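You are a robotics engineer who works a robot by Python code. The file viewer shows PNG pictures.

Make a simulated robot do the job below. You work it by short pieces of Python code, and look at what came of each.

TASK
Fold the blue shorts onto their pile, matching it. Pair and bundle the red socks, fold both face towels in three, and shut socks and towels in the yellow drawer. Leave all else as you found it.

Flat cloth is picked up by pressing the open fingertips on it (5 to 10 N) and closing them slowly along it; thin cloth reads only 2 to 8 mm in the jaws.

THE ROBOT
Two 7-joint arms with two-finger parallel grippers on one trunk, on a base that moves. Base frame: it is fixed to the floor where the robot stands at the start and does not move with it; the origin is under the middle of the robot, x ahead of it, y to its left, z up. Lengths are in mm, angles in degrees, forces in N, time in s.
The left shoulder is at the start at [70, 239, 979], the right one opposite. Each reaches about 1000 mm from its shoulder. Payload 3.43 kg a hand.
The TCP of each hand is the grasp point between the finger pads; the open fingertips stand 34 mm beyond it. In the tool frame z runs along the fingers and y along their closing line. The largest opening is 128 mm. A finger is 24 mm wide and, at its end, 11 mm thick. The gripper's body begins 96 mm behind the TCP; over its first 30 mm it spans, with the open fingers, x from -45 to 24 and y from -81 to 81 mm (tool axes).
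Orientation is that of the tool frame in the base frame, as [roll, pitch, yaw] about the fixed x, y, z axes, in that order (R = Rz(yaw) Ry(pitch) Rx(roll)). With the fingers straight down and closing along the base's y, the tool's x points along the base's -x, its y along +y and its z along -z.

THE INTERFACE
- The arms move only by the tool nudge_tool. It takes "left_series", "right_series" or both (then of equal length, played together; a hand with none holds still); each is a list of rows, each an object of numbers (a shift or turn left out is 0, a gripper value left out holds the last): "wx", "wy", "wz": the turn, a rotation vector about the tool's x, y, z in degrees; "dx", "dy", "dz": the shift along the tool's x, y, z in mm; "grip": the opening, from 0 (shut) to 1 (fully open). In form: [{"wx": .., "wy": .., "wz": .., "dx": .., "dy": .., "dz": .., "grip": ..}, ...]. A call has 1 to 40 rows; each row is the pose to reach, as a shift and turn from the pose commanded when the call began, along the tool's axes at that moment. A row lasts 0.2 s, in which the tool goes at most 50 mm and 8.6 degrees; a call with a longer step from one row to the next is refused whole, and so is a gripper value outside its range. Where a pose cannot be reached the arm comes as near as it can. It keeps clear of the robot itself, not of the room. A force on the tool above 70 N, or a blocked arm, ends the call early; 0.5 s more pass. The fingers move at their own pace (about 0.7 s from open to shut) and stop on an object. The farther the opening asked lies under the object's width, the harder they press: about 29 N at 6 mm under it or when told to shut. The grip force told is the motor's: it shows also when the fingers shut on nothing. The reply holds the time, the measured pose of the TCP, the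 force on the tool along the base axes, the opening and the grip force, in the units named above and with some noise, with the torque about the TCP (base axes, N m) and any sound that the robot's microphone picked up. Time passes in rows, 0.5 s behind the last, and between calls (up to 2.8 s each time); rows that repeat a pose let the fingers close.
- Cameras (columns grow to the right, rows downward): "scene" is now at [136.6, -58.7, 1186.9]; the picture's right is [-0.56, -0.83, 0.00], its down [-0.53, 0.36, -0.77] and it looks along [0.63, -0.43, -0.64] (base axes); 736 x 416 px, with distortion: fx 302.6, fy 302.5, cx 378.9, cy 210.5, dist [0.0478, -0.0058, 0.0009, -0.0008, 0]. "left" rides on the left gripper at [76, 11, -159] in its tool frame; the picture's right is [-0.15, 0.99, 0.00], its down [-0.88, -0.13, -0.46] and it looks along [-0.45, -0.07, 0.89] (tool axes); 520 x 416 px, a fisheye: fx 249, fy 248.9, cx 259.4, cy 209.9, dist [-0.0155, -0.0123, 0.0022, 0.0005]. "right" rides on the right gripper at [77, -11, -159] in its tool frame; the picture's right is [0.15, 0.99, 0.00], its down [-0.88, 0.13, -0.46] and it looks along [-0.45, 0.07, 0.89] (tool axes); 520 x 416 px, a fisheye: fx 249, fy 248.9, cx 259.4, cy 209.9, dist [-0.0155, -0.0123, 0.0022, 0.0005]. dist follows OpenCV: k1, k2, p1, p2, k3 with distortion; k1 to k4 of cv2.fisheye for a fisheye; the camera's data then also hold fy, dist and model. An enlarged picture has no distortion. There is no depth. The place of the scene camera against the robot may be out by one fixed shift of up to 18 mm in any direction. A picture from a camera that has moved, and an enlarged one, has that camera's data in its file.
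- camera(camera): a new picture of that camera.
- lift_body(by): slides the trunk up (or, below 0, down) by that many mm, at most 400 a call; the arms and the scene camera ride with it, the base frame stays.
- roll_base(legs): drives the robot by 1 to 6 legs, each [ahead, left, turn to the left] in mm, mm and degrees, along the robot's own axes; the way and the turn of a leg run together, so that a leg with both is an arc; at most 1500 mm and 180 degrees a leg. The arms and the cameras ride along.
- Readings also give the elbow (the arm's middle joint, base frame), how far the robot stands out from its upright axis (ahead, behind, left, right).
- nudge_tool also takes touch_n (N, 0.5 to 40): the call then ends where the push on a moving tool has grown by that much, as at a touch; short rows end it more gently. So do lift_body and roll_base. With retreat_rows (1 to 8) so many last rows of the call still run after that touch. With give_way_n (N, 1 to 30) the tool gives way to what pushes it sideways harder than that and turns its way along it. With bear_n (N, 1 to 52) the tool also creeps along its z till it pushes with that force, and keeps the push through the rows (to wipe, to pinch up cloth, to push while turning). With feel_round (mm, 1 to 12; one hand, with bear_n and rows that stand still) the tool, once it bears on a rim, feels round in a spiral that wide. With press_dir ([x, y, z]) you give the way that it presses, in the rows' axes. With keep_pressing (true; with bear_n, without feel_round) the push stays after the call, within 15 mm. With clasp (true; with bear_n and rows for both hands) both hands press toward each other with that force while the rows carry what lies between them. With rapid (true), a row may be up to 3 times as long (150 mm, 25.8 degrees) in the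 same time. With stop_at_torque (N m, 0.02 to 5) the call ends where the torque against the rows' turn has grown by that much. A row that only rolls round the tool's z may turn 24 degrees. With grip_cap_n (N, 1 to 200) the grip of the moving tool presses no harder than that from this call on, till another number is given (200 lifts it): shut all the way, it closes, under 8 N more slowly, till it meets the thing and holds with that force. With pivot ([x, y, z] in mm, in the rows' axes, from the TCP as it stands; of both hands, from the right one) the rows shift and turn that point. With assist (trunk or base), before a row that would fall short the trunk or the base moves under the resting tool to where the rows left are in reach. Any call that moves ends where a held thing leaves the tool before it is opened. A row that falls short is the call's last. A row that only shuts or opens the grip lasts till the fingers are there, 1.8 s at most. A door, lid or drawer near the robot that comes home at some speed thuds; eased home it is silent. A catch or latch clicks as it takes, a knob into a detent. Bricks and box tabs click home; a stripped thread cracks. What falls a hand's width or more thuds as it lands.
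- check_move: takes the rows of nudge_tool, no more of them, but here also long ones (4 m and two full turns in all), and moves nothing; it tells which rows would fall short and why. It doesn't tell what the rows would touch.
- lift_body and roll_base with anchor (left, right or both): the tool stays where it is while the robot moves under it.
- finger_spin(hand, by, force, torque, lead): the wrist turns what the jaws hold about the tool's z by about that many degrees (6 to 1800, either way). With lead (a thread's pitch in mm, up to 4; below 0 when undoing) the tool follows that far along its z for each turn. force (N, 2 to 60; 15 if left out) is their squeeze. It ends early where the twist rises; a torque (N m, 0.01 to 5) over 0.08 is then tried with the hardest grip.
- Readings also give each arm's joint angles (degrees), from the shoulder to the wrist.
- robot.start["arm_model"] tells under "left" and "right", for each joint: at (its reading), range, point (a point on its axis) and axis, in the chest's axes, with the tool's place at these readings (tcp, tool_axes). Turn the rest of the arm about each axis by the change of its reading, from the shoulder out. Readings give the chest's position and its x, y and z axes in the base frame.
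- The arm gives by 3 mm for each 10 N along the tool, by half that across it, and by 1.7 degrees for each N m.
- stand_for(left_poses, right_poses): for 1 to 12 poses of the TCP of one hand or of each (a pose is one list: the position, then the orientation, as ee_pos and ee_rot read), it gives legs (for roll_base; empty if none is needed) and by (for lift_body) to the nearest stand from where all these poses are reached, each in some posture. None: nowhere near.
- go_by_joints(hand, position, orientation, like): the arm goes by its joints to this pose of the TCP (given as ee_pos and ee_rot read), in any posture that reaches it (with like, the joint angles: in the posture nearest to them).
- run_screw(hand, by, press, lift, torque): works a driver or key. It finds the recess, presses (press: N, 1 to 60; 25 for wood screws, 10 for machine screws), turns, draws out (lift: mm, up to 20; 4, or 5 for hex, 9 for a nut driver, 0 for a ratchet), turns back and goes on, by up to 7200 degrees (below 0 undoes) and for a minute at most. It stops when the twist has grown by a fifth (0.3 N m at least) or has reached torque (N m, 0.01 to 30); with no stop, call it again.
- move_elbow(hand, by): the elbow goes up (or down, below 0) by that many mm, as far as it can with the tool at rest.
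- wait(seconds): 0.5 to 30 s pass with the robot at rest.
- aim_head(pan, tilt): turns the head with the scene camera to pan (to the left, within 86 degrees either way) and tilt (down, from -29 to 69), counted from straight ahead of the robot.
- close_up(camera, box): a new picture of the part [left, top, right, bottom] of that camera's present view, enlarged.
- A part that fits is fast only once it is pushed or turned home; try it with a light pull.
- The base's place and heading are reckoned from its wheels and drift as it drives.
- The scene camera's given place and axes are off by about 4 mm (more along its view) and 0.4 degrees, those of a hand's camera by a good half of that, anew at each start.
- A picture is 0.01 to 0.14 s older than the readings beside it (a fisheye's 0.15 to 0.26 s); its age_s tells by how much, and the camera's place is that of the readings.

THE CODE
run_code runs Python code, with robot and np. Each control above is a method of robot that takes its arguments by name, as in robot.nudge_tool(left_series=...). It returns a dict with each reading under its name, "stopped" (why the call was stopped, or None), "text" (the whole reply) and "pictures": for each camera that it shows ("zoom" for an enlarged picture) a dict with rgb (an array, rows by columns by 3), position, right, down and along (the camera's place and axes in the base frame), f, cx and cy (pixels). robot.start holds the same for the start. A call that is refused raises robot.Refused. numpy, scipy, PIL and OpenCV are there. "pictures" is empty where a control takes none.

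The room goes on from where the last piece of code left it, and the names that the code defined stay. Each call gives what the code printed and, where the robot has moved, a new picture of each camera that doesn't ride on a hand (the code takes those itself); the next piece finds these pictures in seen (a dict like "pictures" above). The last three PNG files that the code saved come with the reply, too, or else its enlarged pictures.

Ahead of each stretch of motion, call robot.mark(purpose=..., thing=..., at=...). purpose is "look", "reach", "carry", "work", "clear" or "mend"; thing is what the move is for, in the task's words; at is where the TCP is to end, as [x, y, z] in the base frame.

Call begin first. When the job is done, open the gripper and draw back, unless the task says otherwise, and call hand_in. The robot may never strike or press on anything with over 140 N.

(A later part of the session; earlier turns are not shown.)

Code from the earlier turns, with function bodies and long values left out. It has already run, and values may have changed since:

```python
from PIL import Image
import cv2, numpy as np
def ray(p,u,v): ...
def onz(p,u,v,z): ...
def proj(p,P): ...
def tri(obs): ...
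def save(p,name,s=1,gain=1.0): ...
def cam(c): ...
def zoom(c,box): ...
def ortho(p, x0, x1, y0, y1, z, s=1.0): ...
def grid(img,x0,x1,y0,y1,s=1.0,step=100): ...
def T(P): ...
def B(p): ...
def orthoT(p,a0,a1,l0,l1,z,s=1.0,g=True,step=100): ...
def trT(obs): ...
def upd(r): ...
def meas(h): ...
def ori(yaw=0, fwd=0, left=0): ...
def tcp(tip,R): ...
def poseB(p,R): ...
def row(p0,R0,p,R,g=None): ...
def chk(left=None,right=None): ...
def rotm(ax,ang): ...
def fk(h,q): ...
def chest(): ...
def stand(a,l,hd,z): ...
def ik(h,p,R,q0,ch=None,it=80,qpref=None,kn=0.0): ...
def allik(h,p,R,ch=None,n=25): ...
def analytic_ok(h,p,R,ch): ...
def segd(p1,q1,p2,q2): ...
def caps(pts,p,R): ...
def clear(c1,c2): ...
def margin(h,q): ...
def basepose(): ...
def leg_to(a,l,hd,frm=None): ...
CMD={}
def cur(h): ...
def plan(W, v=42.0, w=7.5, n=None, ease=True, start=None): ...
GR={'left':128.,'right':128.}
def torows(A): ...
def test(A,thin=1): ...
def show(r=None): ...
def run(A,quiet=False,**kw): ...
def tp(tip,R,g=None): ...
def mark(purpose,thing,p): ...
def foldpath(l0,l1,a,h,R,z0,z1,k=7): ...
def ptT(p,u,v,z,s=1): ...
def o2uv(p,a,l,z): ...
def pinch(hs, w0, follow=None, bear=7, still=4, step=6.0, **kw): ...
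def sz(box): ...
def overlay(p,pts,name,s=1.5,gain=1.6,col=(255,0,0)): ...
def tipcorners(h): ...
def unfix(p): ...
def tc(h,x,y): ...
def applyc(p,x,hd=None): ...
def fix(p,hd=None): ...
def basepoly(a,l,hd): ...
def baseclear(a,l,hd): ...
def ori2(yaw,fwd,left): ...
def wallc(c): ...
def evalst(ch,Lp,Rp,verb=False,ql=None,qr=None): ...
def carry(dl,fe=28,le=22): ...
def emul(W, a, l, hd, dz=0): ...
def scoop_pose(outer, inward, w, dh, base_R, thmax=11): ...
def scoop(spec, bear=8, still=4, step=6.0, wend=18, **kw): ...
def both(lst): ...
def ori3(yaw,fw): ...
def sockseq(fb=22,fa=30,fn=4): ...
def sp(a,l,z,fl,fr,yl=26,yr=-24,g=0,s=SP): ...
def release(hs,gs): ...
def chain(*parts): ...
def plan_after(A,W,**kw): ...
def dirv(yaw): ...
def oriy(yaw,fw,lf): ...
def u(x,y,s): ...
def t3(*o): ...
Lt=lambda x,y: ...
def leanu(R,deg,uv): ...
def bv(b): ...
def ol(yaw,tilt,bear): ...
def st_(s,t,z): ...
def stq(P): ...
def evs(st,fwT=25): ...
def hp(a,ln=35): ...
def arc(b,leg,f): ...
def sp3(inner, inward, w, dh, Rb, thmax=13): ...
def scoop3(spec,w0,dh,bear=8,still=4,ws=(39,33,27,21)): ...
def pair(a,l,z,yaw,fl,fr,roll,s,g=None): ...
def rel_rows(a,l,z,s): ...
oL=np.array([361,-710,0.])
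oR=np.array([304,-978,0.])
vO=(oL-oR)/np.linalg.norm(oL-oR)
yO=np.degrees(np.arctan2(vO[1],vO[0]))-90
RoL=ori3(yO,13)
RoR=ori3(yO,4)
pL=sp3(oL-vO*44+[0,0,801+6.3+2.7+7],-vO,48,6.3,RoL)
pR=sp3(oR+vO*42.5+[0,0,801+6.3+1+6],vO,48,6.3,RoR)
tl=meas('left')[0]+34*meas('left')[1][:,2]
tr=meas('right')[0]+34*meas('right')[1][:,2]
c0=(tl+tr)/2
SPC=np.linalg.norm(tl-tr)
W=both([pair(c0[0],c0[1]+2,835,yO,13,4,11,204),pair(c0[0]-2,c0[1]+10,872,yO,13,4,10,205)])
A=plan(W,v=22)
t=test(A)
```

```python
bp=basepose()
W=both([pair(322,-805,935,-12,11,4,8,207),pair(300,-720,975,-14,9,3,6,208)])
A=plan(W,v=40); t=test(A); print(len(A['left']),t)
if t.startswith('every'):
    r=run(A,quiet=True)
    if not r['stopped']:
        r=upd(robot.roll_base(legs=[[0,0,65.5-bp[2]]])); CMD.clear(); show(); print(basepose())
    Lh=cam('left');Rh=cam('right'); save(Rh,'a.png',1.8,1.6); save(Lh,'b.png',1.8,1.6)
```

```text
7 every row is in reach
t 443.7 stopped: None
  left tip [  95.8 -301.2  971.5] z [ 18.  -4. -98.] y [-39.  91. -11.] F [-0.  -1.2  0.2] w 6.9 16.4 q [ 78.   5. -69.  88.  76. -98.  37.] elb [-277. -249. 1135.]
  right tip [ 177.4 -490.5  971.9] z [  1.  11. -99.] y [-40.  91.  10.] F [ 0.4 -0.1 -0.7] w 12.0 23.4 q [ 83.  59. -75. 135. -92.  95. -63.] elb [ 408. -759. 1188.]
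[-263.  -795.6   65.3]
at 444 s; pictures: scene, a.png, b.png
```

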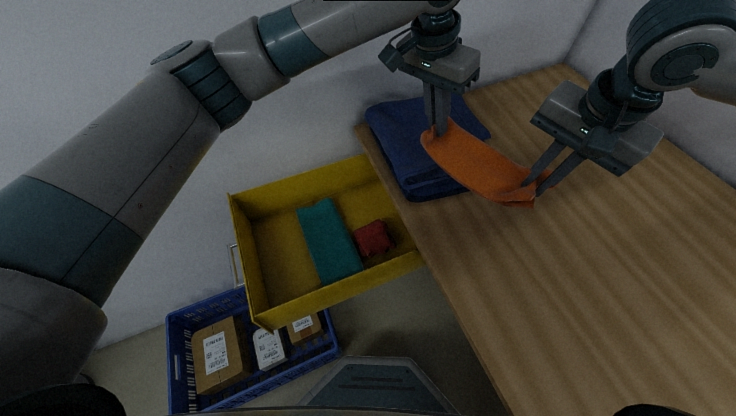

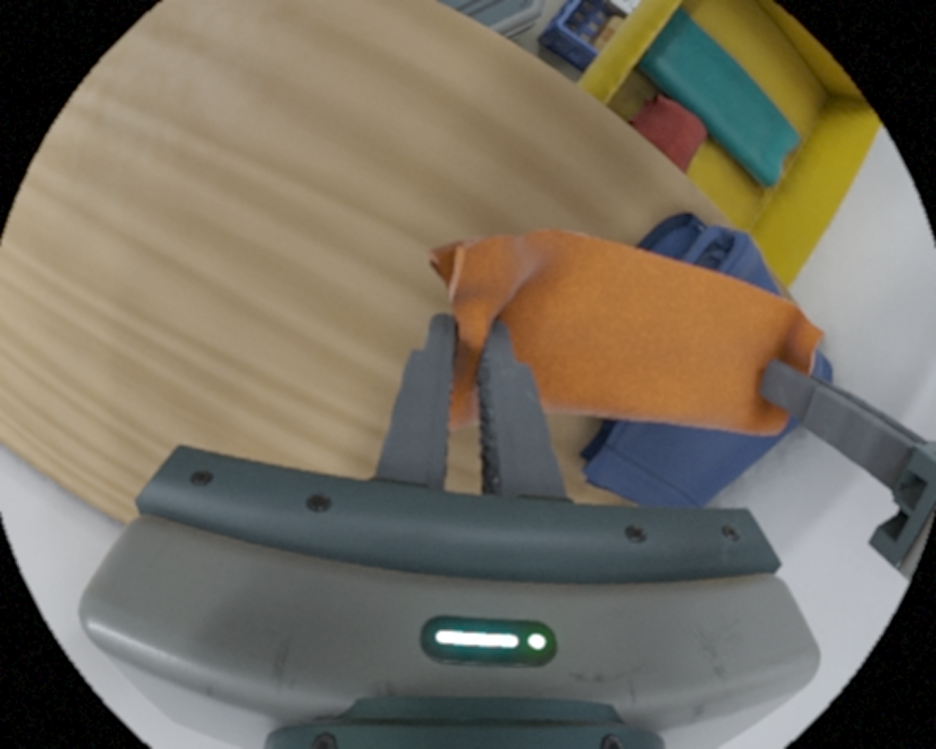

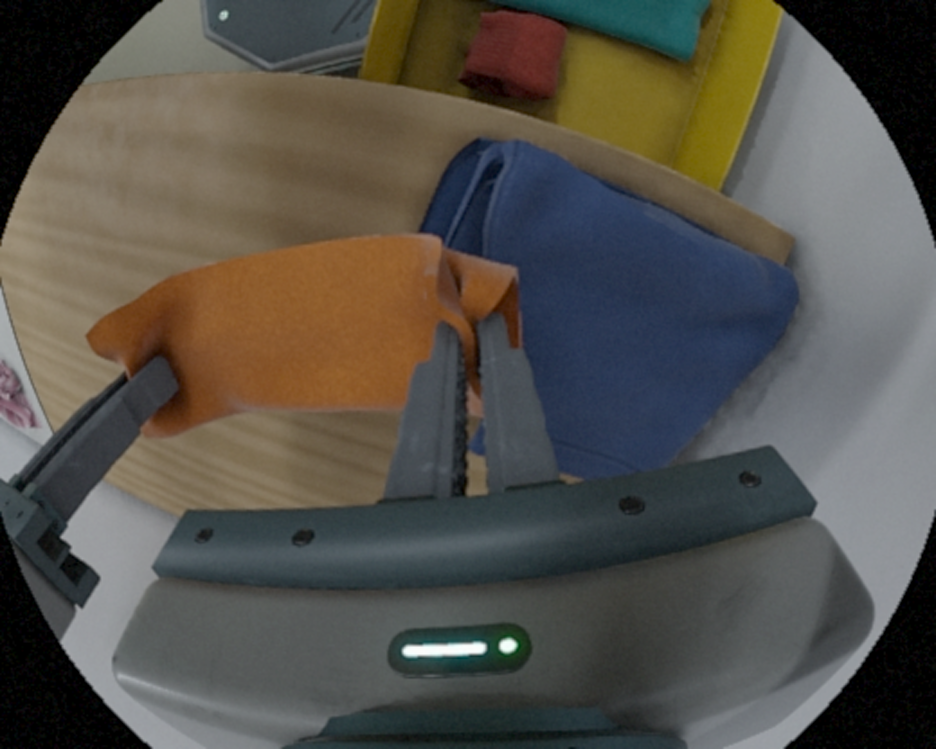

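```python
import linecache
show()
print(basepose())
```

```text
t 443.7 stopped: None
  left tip [  95.8 -301.2  971.5] z [ 18.  -4. -98.] y [-39.  91. -11.] F [-0.  -1.2  0.2] w 6.9 16.4 q [ 78.   5. -69.  88.  76. -98.  37.] elb [-277. -249. 1135.]
  right tip [ 177.4 -490.5  971.9] z [  1.  11. -99.] y [-40.  91.  10.] F [ 0.4 -0.1 -0.7] w 12.0 23.4 q [ 83.  59. -75. 135. -92.  95. -63.] elb [ 408. -759. 1188.]
[-263.  -795.6   65.3]
at 444 s; pictures: none, as the robot has not moved
```

```python
p=fix(cam('scene')) if 'fix' in globals() else cam('scene')
save(p,'s.png',2,1.2)
Image.fromarray(orthoT(p,-520,150,-620,20,770,1.3)).save('o.png')
A=plan(both([pair(40,-360,968,15,6,2,4,207),pair(-120,-305,955,5,3,1,1,207),pair(-250,-280,900,1.5,1,0,0,207),pair(-292,-276,835,0.7,1,0,0,207)]),v=34)
print(len(A['left']),test(A))
for (p1,R1,g),(p2,R2,g2) in zip(A['left'],A['right']):
    print(np.round(p1+34*R1[:,2]),np.round(p2+34*R2[:,2]),round(np.linalg.norm(p1+34*R1[:,2]-p2-34*R2[:,2])))
```

```text
18 every row is in reach
[  91. -299.  971.] [ 171. -489.  972.] 206
[  77. -291.  971.] [ 151. -483.  971.] 206
[  53. -279.  970.] [ 119. -475.  970.] 207
[  28. -267.  969.] [  86. -465.  969.] 207
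[   3. -256.  967.] [  54. -456.  967.] 207
[ -22. -244.  966.] [  21. -446.  966.] 207
[ -47. -232.  964.] [ -11. -436.  964.] 207
[ -73. -221.  962.] [ -44. -426.  962.] 207
[-100. -211.  959.] [ -76. -417.  959.] 207
[-126. -203.  955.] [-108. -409.  955.] 207
[-155. -195.  949.] [-140. -402.  949.] 207
[-185. -188.  939.] [-174. -395.  939.] 207
[-215. -182.  925.] [-207. -389.  925.] 207
[-242. -178.  909.] [-235. -385.  909.] 207
[-263. -175.  889.] [-259. -382.  889.] 207
[-281. -173.  861.] [-278. -380.  861.] 207
[-290. -173.  842.] [-288. -380.  842.] 207
[-293. -173.  835.] [-291. -379.  835.] 207
at 448 s; pictures: scene, s.png, o.png
```

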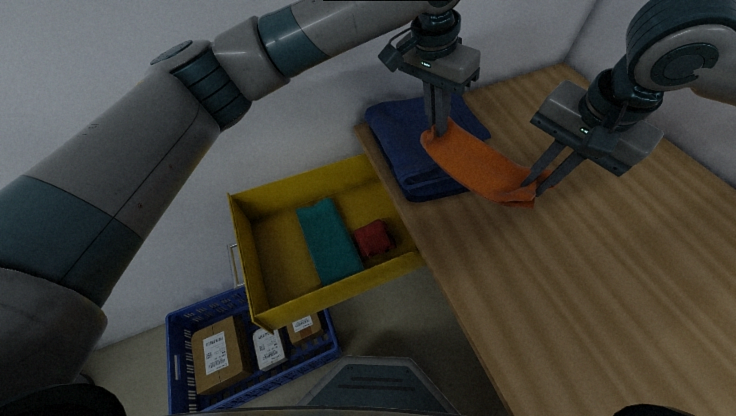

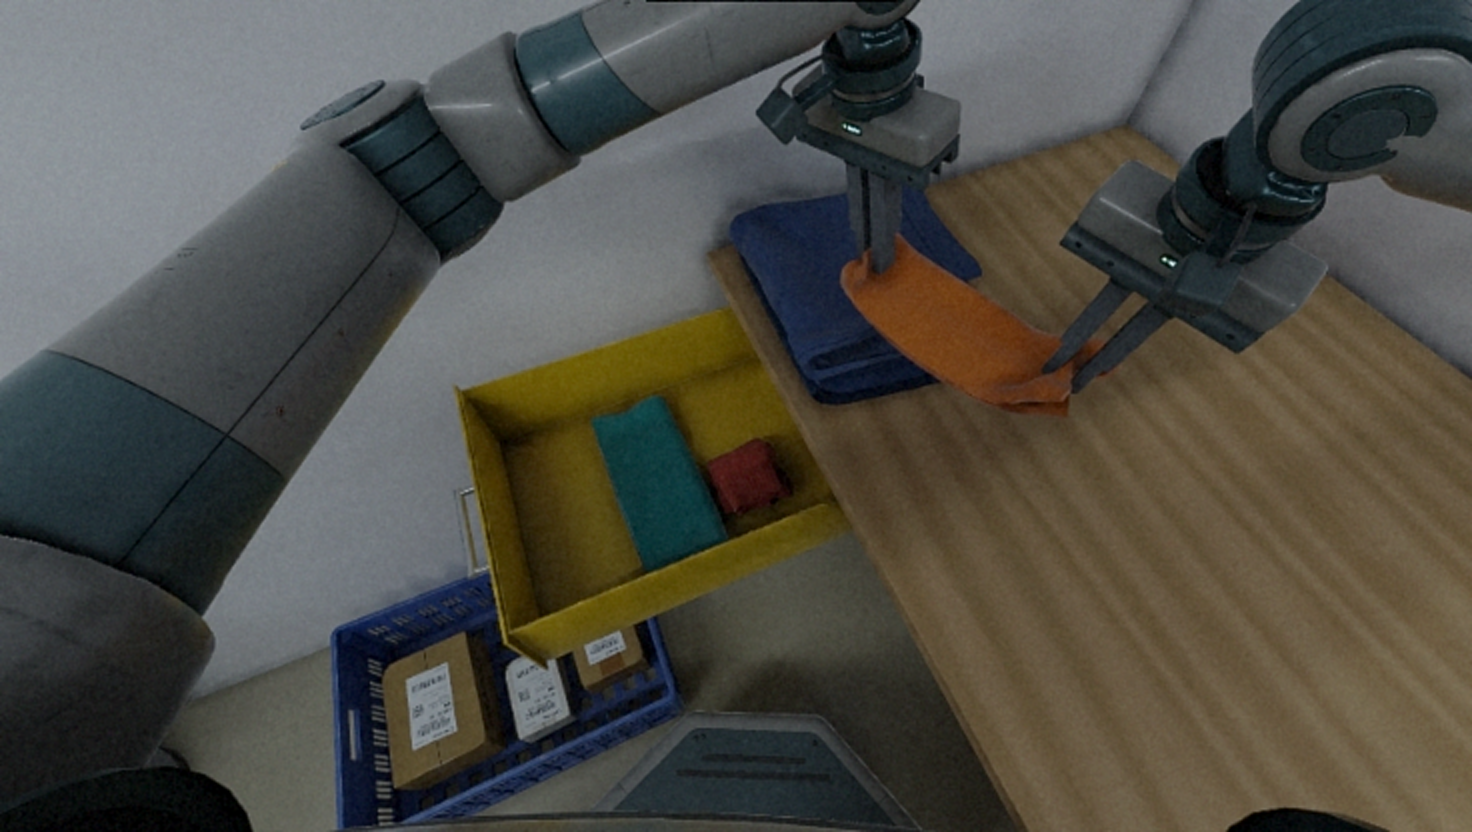

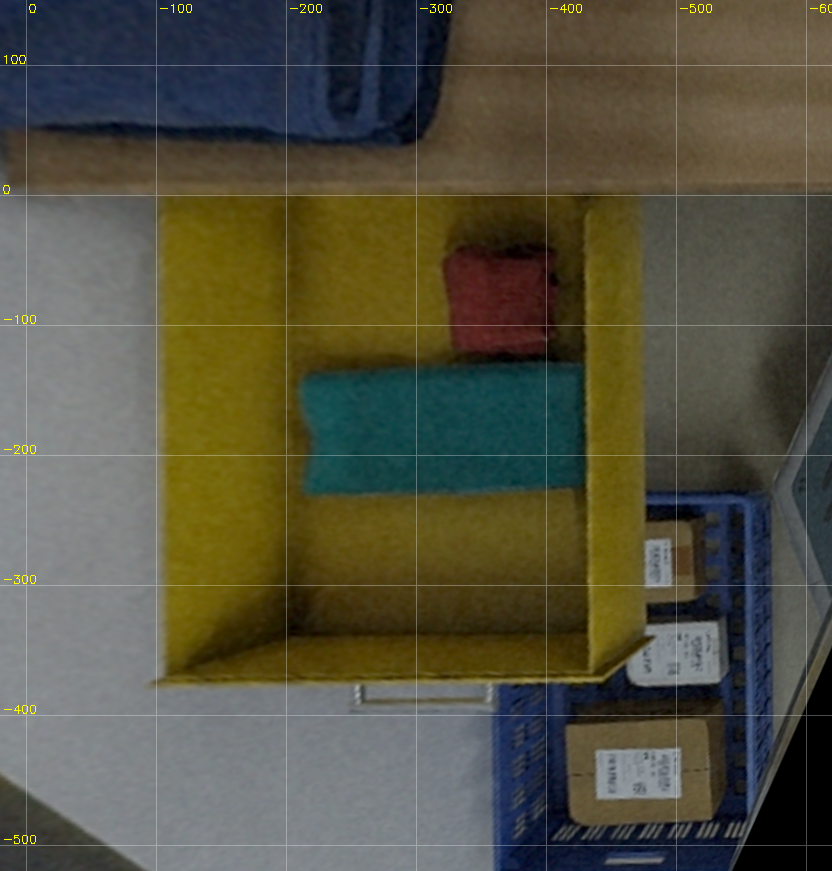

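```python
z1=sz([210,140,430,340])
Image.fromarray(orthoT(z1,-440,20,-500,-60,638,2,step=50)).save('o1.png')
Image.fromarray(orthoT(z1,-440,20,-500,-60,768,2,step=50)).save('o2.png')
z2=sz([400,100,580,230]); save(z2,'z2.png',1,1.3)
```

```text
at 448 s; pictures: o1.png, o2.png, z2.png
```

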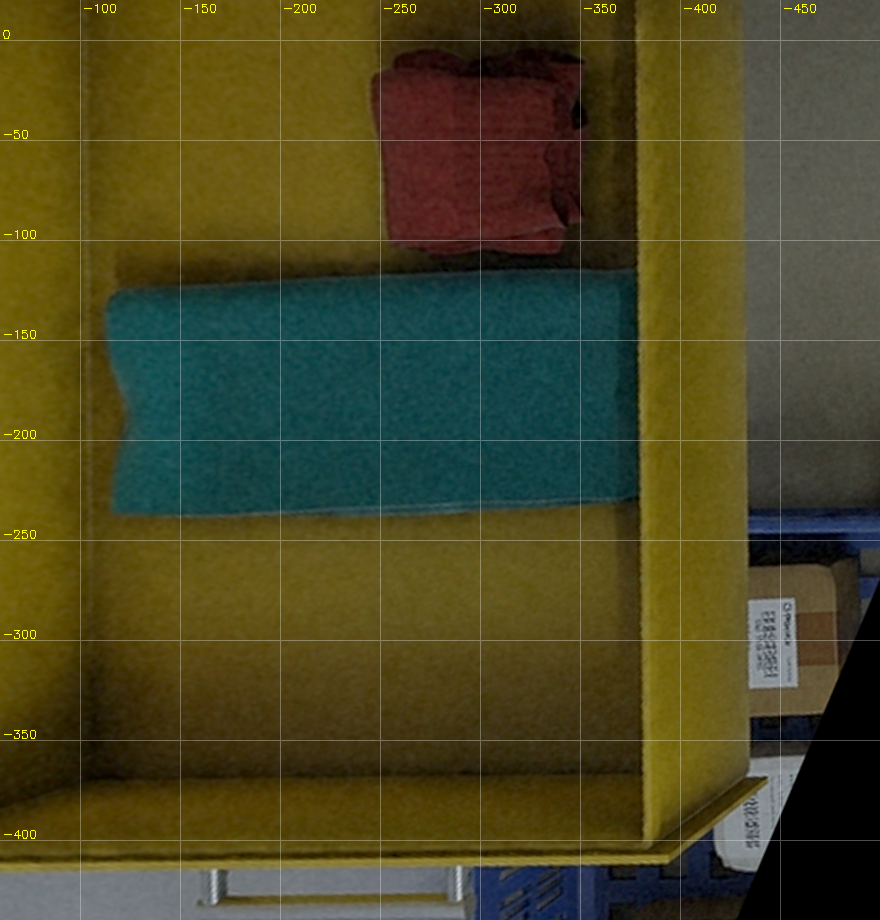

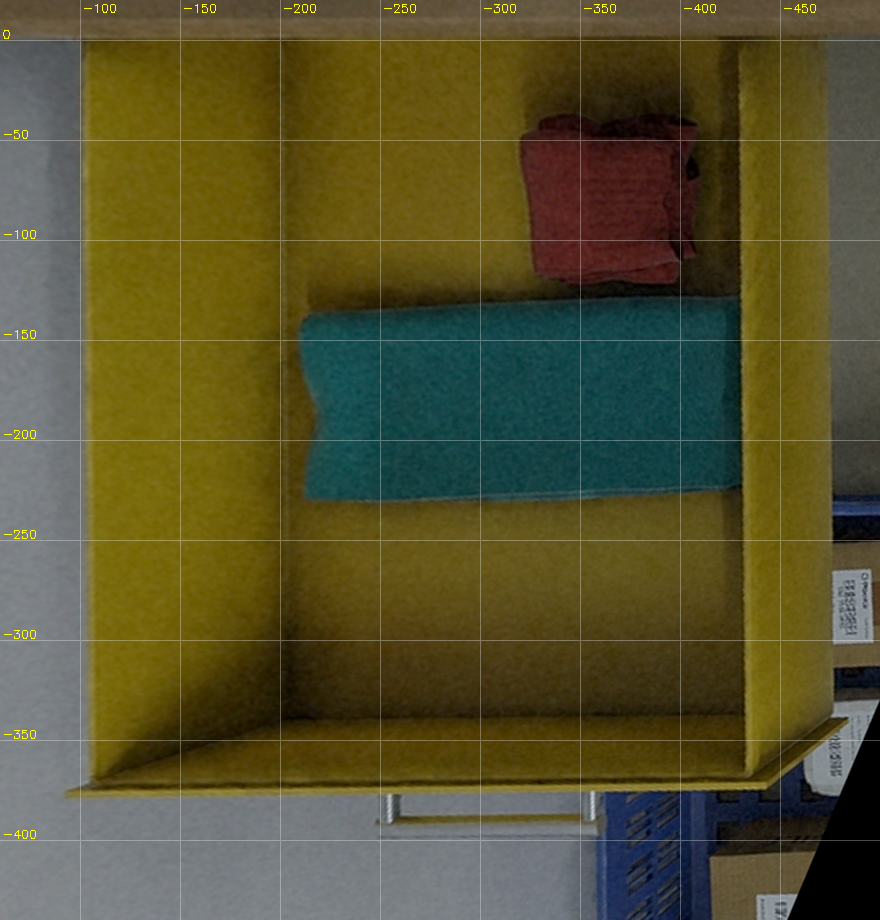

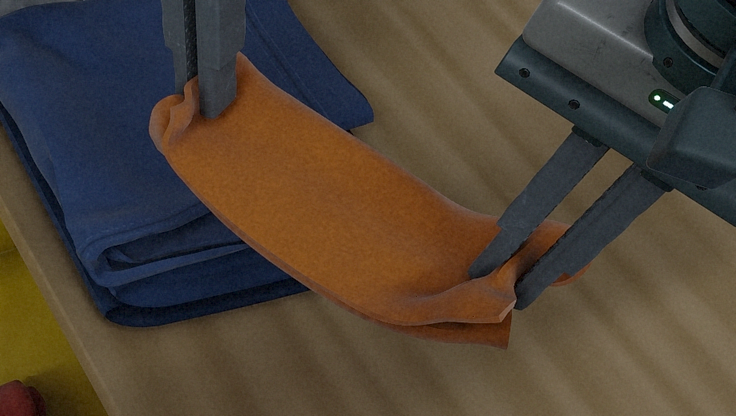

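```python
A=plan(both([pair(40,-360,968,15,6,2,4,207),pair(-120,-300,955,5,3,1,1,207),pair(-255,-273,900,1.5,1,0,0,207),pair(-296,-269,835,0.7,1,0,0,207)]),v=32)
print(len(A['left']),test(A))
mark('carry','orange face towel',(-299,-269,687))
r=run(A)
pl=cam('left');pr=cam('right')
save(np.hstack([pl['rgb'],pr['rgb']]),'h.png',2,1.3)
Image.fromarray(np.hstack([orthoT(pl,-440,-100,-500,-60,768,1.6,step=50),orthoT(pr,-440,-100,-500,-60,768,1.6,step=50)])).save('o1.png')
z2=sz([200,100,420,340]); save(z2,'z2.png',2,1.3)
```

```text
19 every row is in reach
t 453.1 stopped: None left joints allow a turn about the tool's z of: [160.0, -180.0] right joints allow a turn about the tool's z of: [180.0, -170.0]
  left tip [-297.  -165.2  834.4] z [   2.    0. -100.] y [ -1. 100.   0.] F [-0.1 -0.4  0.2] w 6.7 16.1 q [ 66.  52. -74. 110.  75. -91.  -9.] elb [-628. -261. 1105.]
  right tip [-294.9 -371.7  834.7] z [   0.   -0. -100.] y [ -1. 100.  -0.] F [ 0.7  0.4 -0.1] w 12.4 24.8 q [  77.  -12.  -96.   99. -103.   89.   -3.] elb [  40. -421. 1119.]
at 453 s; pictures: scene, o1.png, z2.png
```

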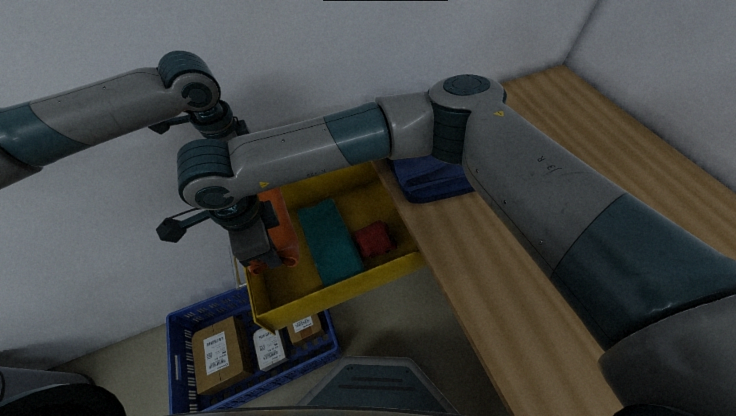

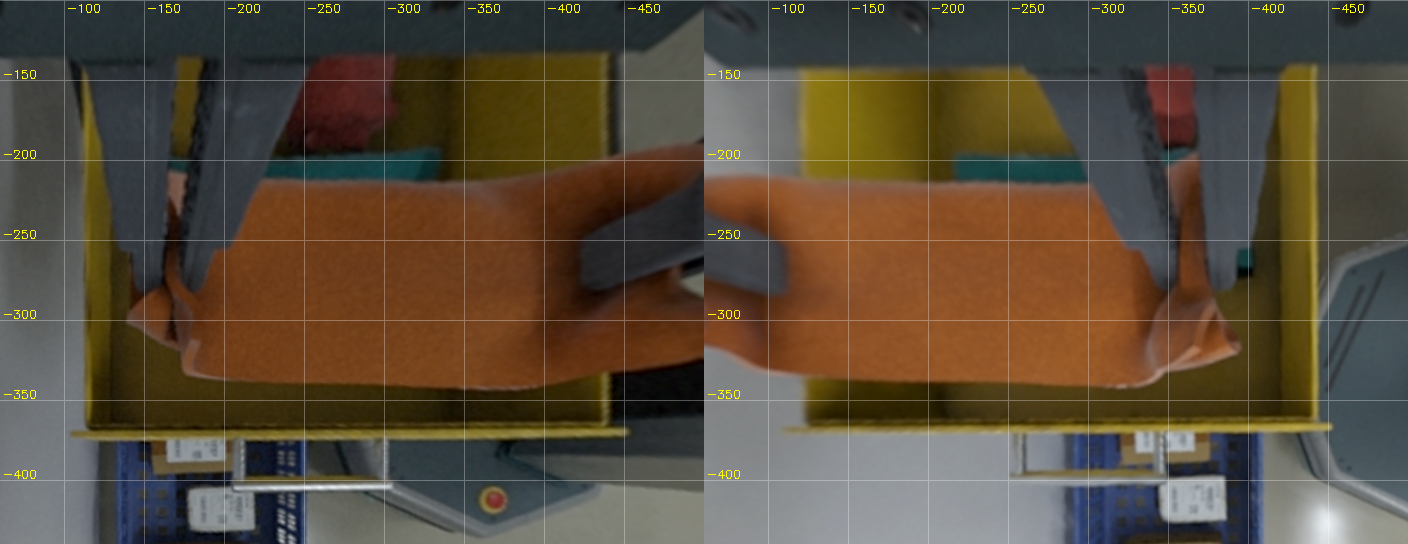

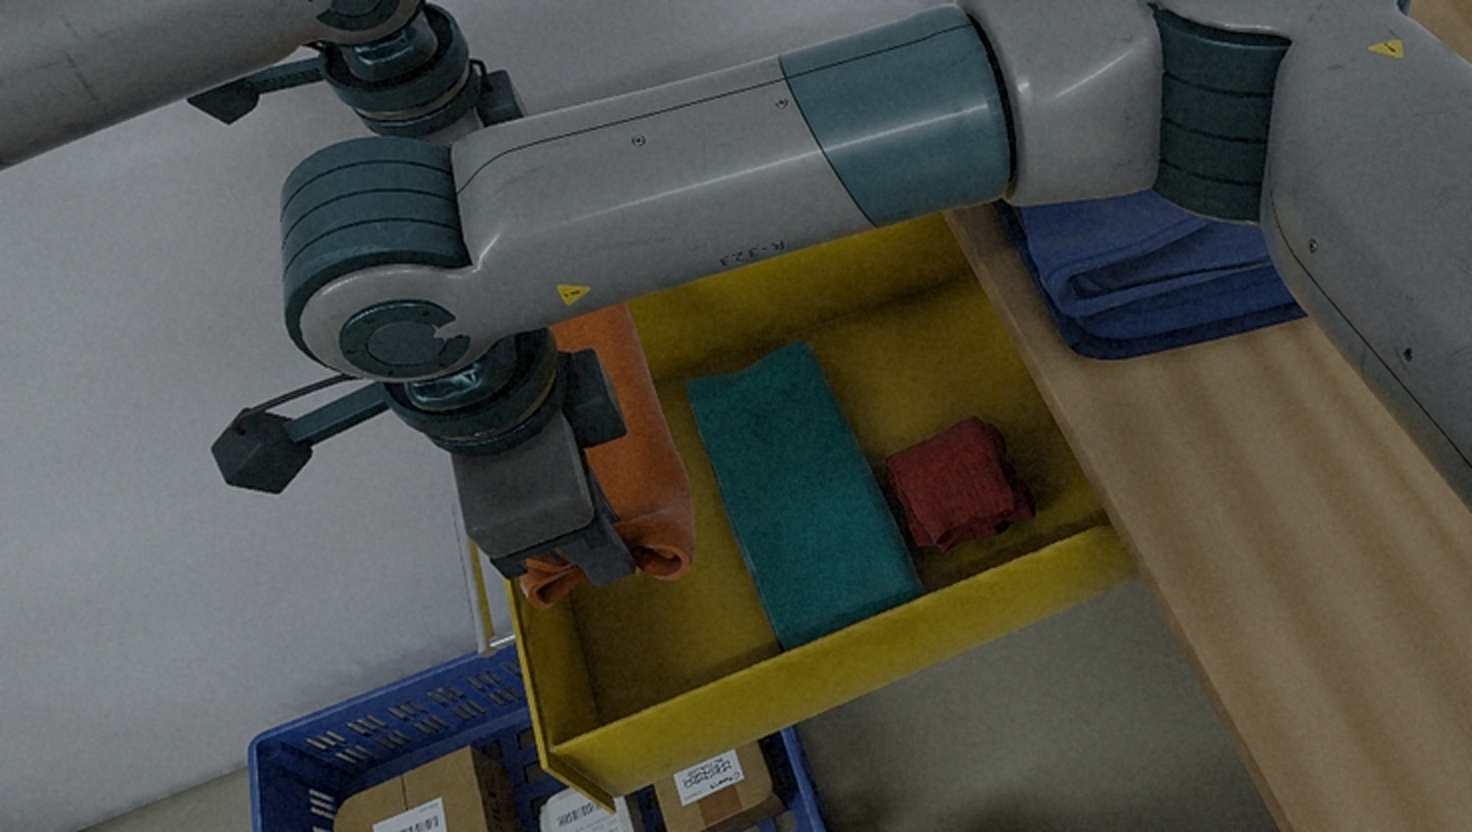

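```python
A=plan(both([pair(-297,-276,760,0.7,1,0,-0.5,208),pair(-297,-276,690,0.7,1,0,-1.5,209),pair(-297,-276,656,0.7,1,0,-1.5,210)]),v=26)
print(len(A['left']),test(A))
r=run(A)
pl=cam('left');pr=cam('right')
save(np.hstack([pl['rgb'],pr['rgb']]),'h.png',2,1.5)
z2=sz([200,140,420,350]); save(z2,'z2.png',2,1.3)
```

```text
9 every row is in reach
t 455.3 stopped: None left joints allow a turn about the tool's z of: [170.0, -220.0] right joints allow a turn about the tool's z of: [200.0, -160.0]
  left tip [-297.9 -170.6  655.3] z [   2.    2. -100.] y [ -1. 100.   2.] F [-0.5 -1.5  1. ] w 6.7 16.6 q [ 52.  47. -80.  98.  61. -74. -13.] elb [-610. -285. 1026.]
  right tip [-295.7 -380.6  655.6] z [   1.   -2. -100.] y [ -1. 100.  -2.] F [0.  1.1 0.4] w 12.4 25.1 q [  63.  -13. -109.   85. -115.   77.   -9.] elb [  19. -455. 1020.]
at 455 s; pictures: scene, z2.png
```

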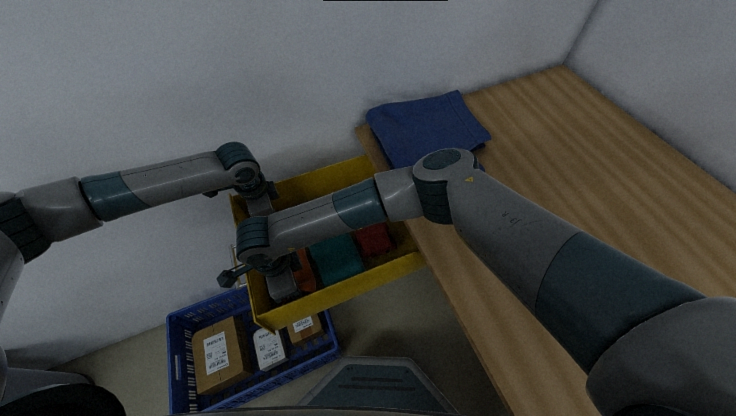

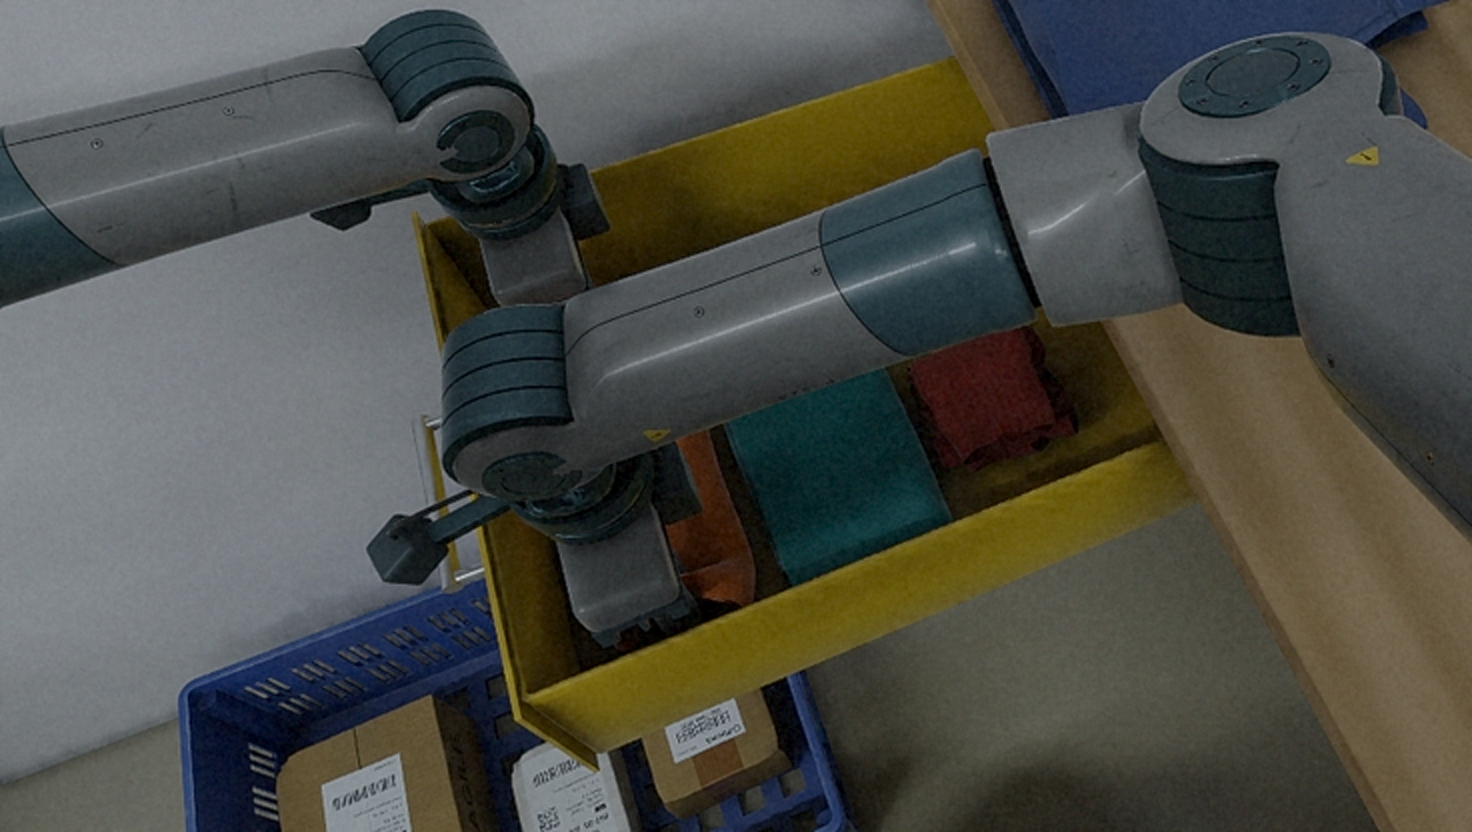

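View h.png

```text
The path h.png is not an absolute path, it should start with `/`. Maybe you meant /h.png?
```

```python
save(np.hstack([pl['rgb'],pr['rgb']]),'h2.png',2,1.6)
Image.fromarray(np.hstack([orthoT(pl,-400,-150,-470,-80,646,2,step=50),orthoT(pr,-400,-150,-470,-80,646,2,step=50)])).save('o1.png')
```

```text
at 455 s; pictures: o1.png
```

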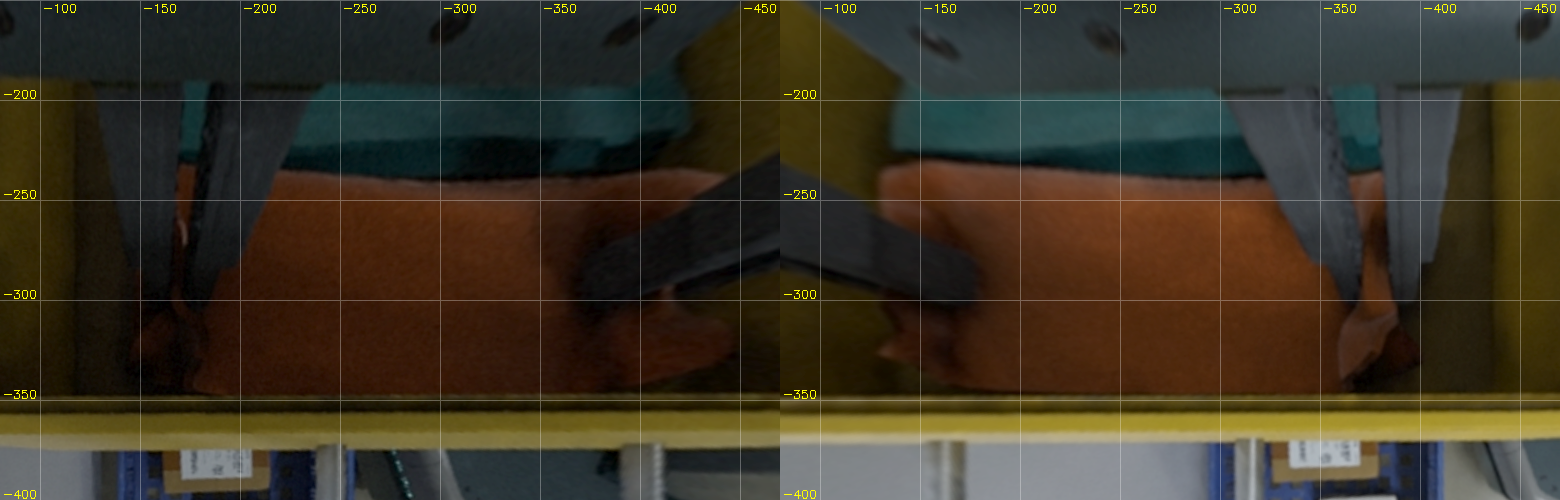

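```python
W=rel_rows(-297,-276,652,210)
A=plan(W,v=5,ease=False)
A2=plan_after(A,both([pair(-297,-276,720,0.7,1,0,-1.5,230),pair(-297,-276,835,0.7,1,0,-1.5,230)]),v=32)
AA=chain(A,A2)
print(len(A['left']),len(AA['left']),test(AA))
for (p1,R1,g),(p2,R2,g2) in zip(AA['left'],AA['right']):
    print(np.round(p1+34*R1[:,2]),np.round(p2+34*R2[:,2]),round(g))
```

```text
5 13 every row is in reach
[-298. -171.  652.] [-296. -381.  652.] 21
[-298. -166.  652.] [-296. -386.  652.] 32
[-298. -162.  654.] [-296. -390.  654.] 37
[-298. -161.  658.] [-296. -391.  658.] 37
[-298. -161.  664.] [-296. -391.  664.] 37
[-298. -161.  670.] [-296. -391.  670.] 37
[-298. -161.  688.] [-296. -391.  688.] 37
[-298. -161.  719.] [-296. -391.  719.] 37
[-298. -161.  750.] [-296. -391.  750.] 37
[-298. -161.  780.] [-296. -391.  780.] 37
[-298. -161.  811.] [-296. -391.  811.] 37
[-298. -161.  829.] [-296. -391.  829.] 37
[-298. -161.  835.] [-296. -391.  835.] 37
at 455 s; pictures: scene
```

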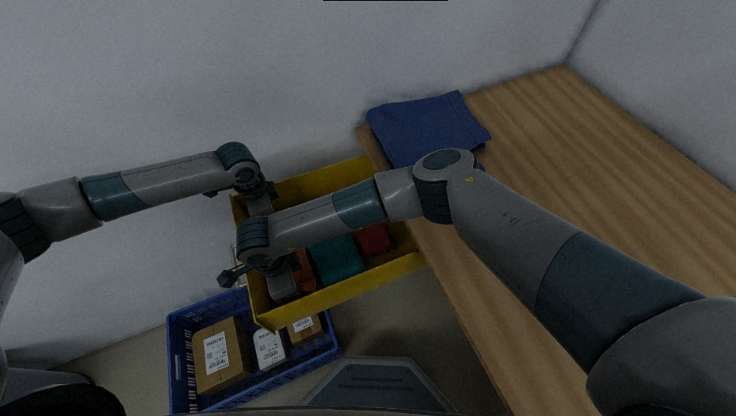

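```python
A=plan(W,v=3.2,ease=False)
A2=plan_after(A,both([pair(-297,-276,720,0.7,1,0,-1.5,230),pair(-297,-276,815,0.7,1,0,-1.5,230)]),v=30)
AA=chain(A,A2)
mark('clear','orange face towel',(-298,-161,849))
r=run(AA)
pl=cam('left');pr=cam('right')
save(np.hstack([pl['rgb'],pr['rgb']]),'h2.png',2,1.5)
Image.fromarray(np.hstack([orthoT(pl,-400,-150,-470,-80,646,2,step=50),orthoT(pr,-400,-150,-470,-80,646,2,step=50)])).save('o1.png')
z2=sz([200,140,420,350]); save(z2,'z2.png',2,1.3)
```

```text
t 458.9 stopped: None left joints allow a turn about the tool's z of: [160.0, -190.0] right joints allow a turn about the tool's z of: [180.0, -170.0]
  left tip [-297.7 -160.3  814. ] z [   2.    3. -100.] y [ -1. 100.   3.] F [-0.2 -0.3 -0.2] w 35.7 0.1 q [ 64.  52. -74. 109.  72. -89. -10.] elb [-628. -263. 1096.]
  right tip [-295.7 -391.1  814. ] z [   0.   -2. -100.] y [ -1. 100.  -2.] F [ 0.   0.2 -0.2] w 36.3 0.0 q [  75.  -12.  -98.  101. -104.   88.   -1.] elb [  39. -425. 1106.]
at 459 s; pictures: scene, o1.png, z2.png
```

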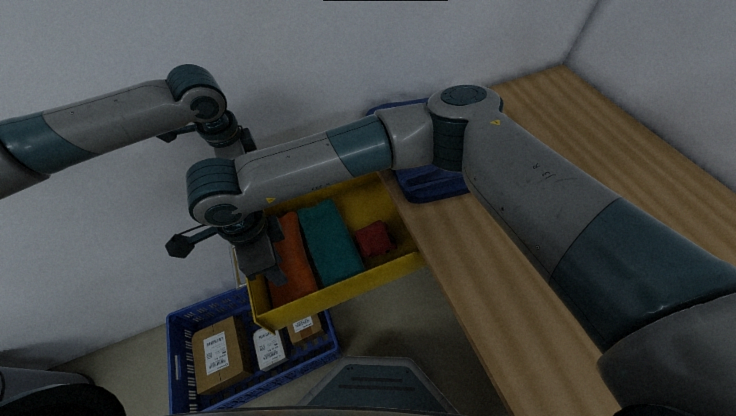

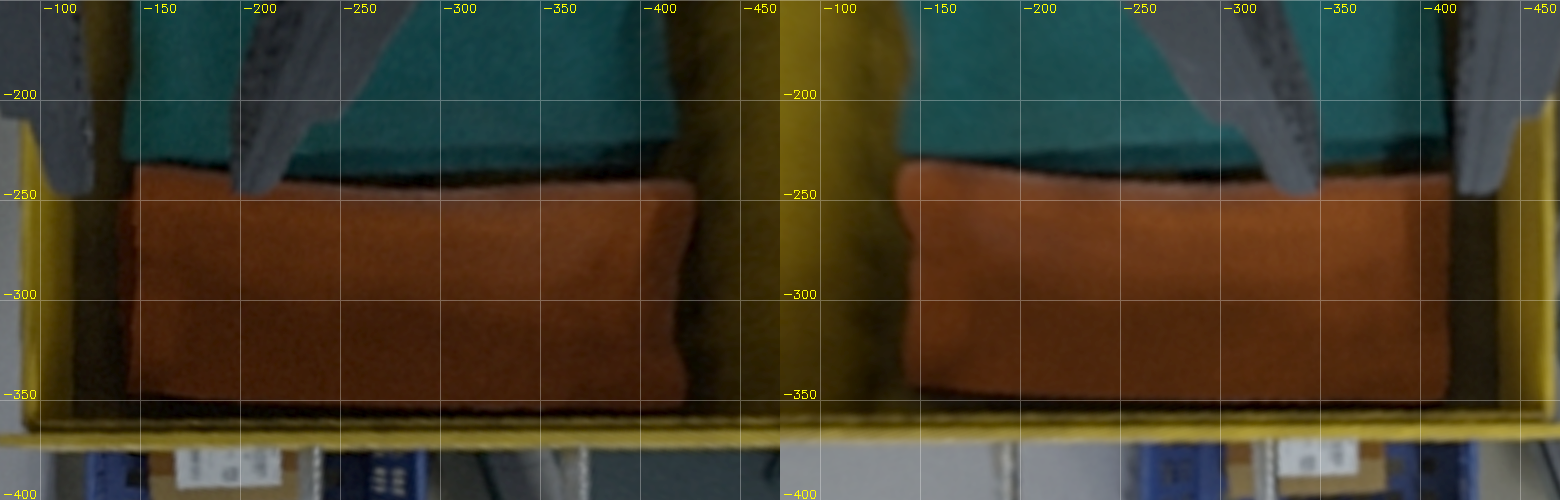

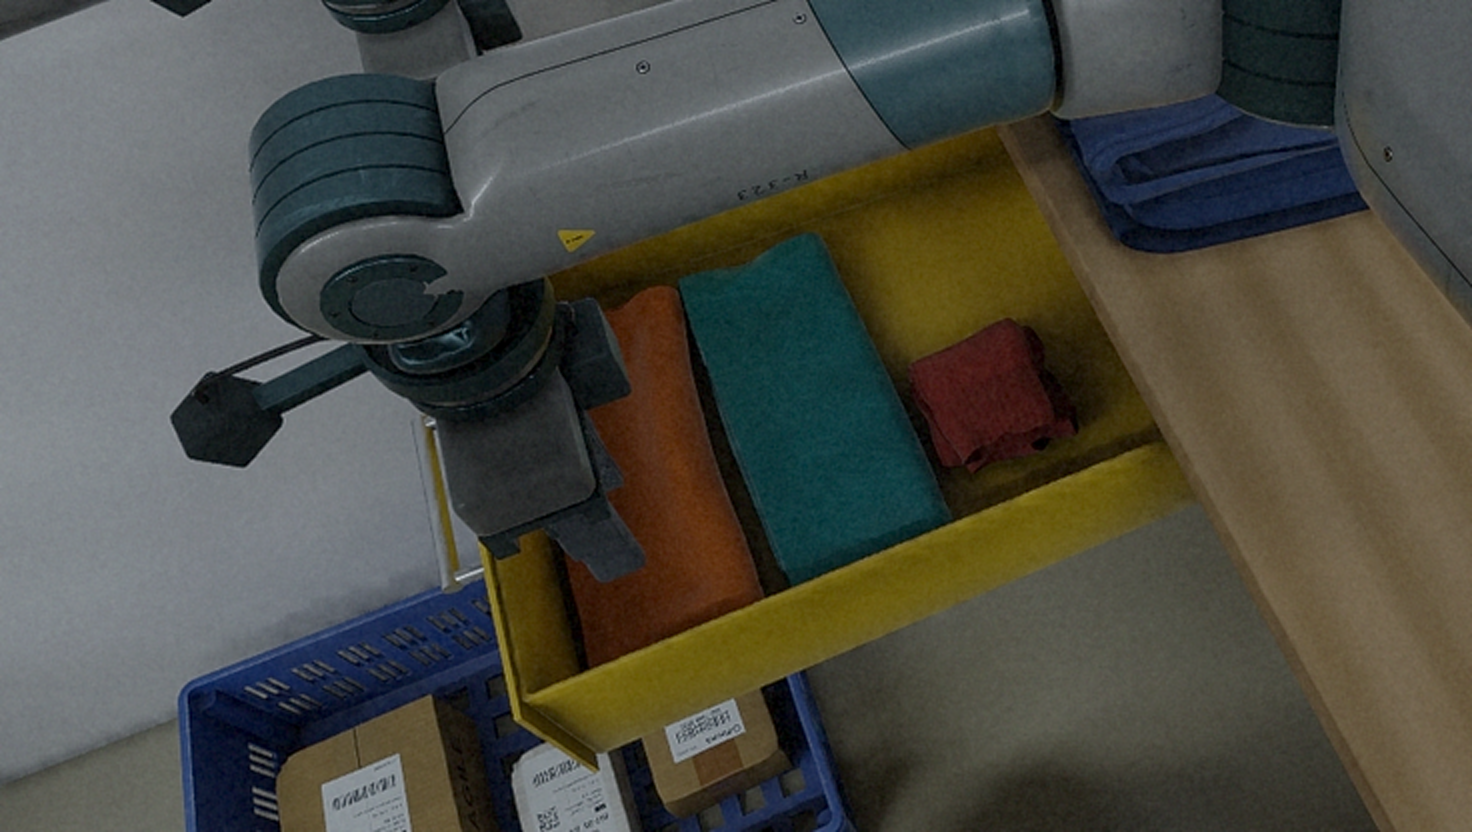

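```python
save(np.hstack([pl['rgb'],pr['rgb']]),'/tmp/h3.png',2,1.5)
import os; print(os.getcwd())
zl=zoom('left',[150,170,470,416]); zr=zoom('right',[50,170,370,416])
save(zl,'zl.png',2,1.7); save(zr,'zr.png',2,1.7)
Image.fromarray(np.hstack([orthoT(pl,-480,-330,-400,-160,715,3,step=20),orthoT(pr,-480,-330,-400,-160,715,3,step=20)])).save('o1.png')
```

```text
/workdir/runs/start0
at 459 s; pictures: zl.png, zr.png, o1.png
```

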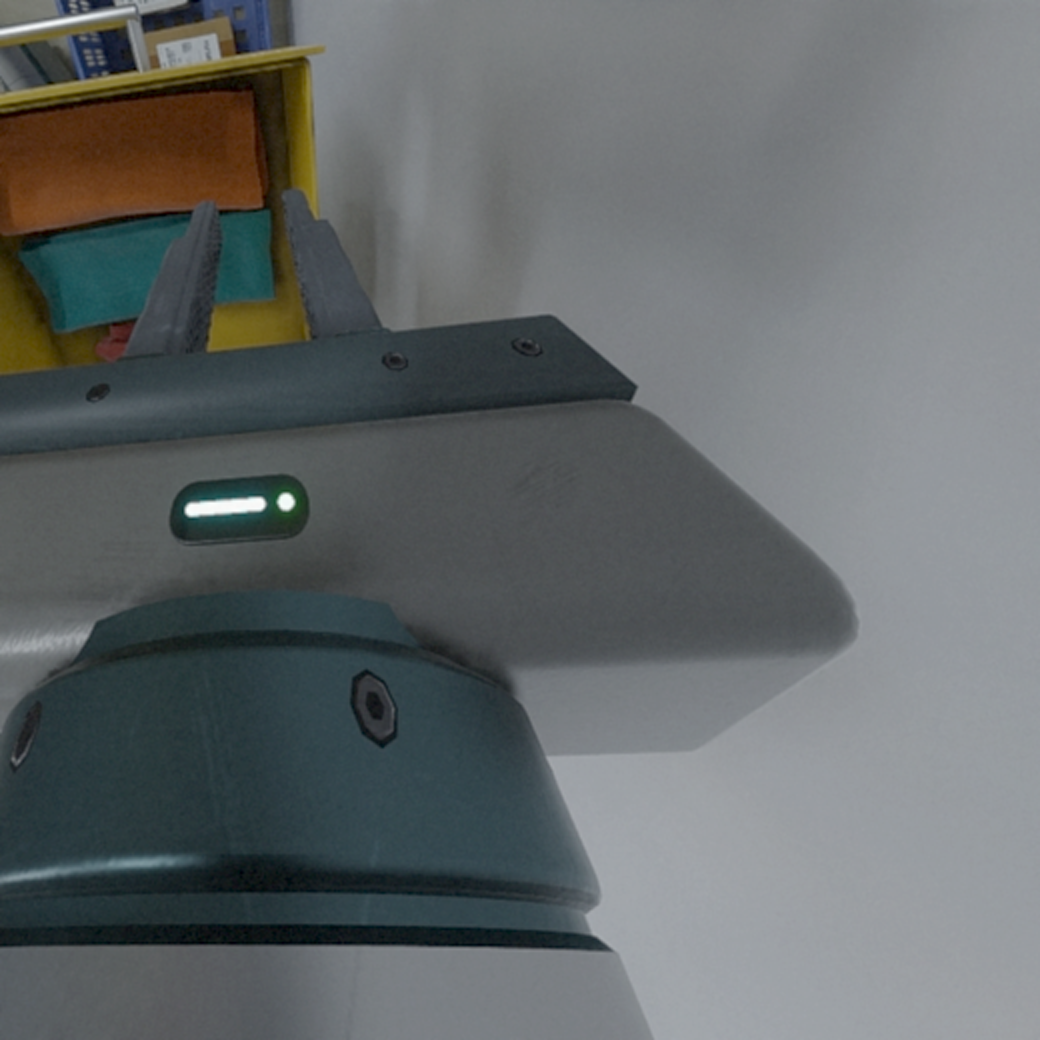

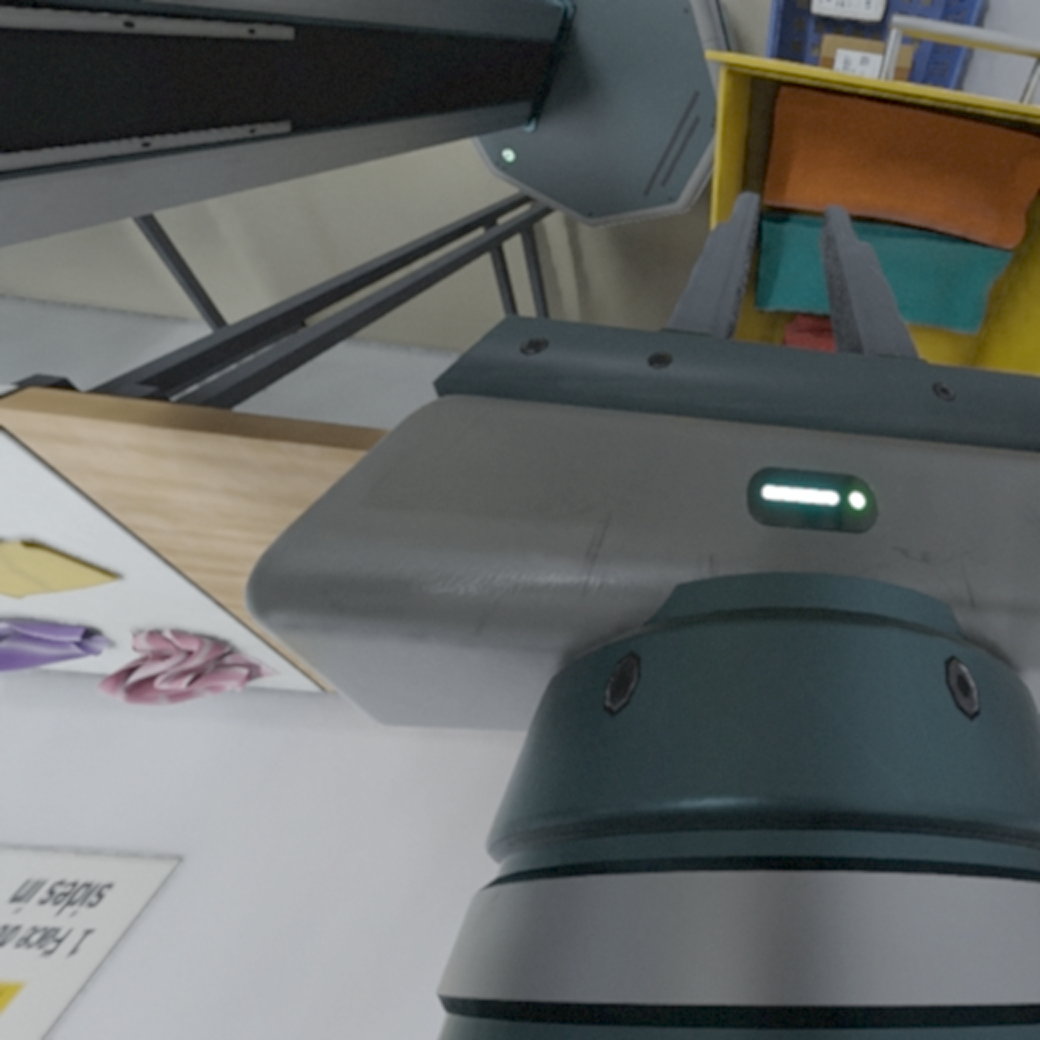

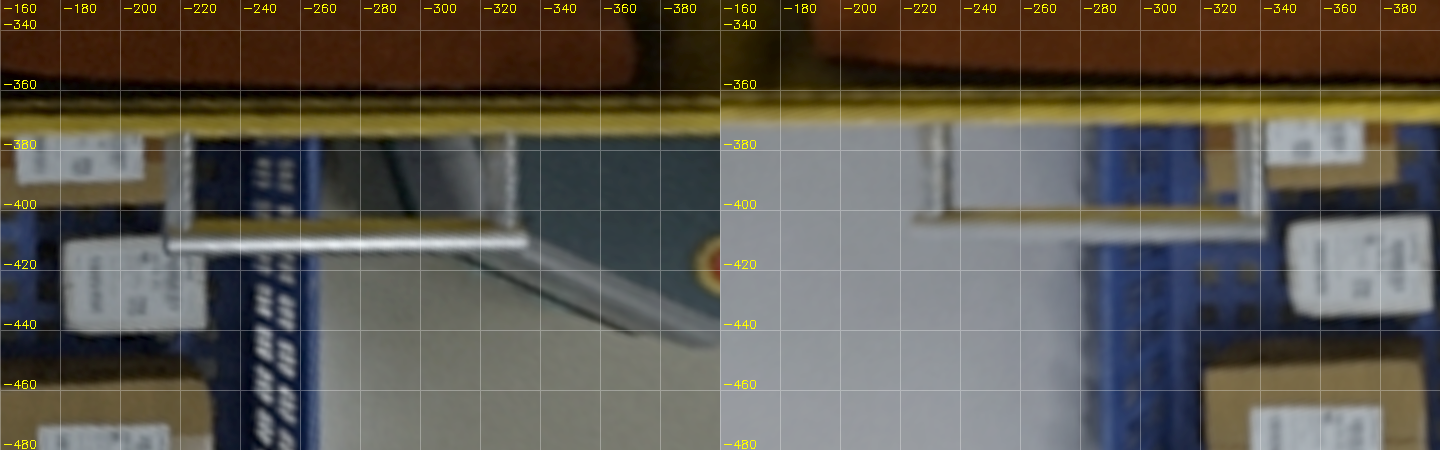

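```python
zl=zoom('left',[130,130,290,290]); zr=zoom('right',[230,130,390,290])
save(np.hstack([zl['rgb'],zr['rgb']]),'zl.png',2,1.7)
save(np.hstack([pl['rgb'],pr['rgb']])[::-1,::-1].copy(),'h3.png',2,1.4)
zs=zoom('right',[20,290,150,416]); save(zs['rgb'][::-1,::-1].copy(),'zs.png',2,1.2)
```

```text
at 459 s; pictures: zs.png
```

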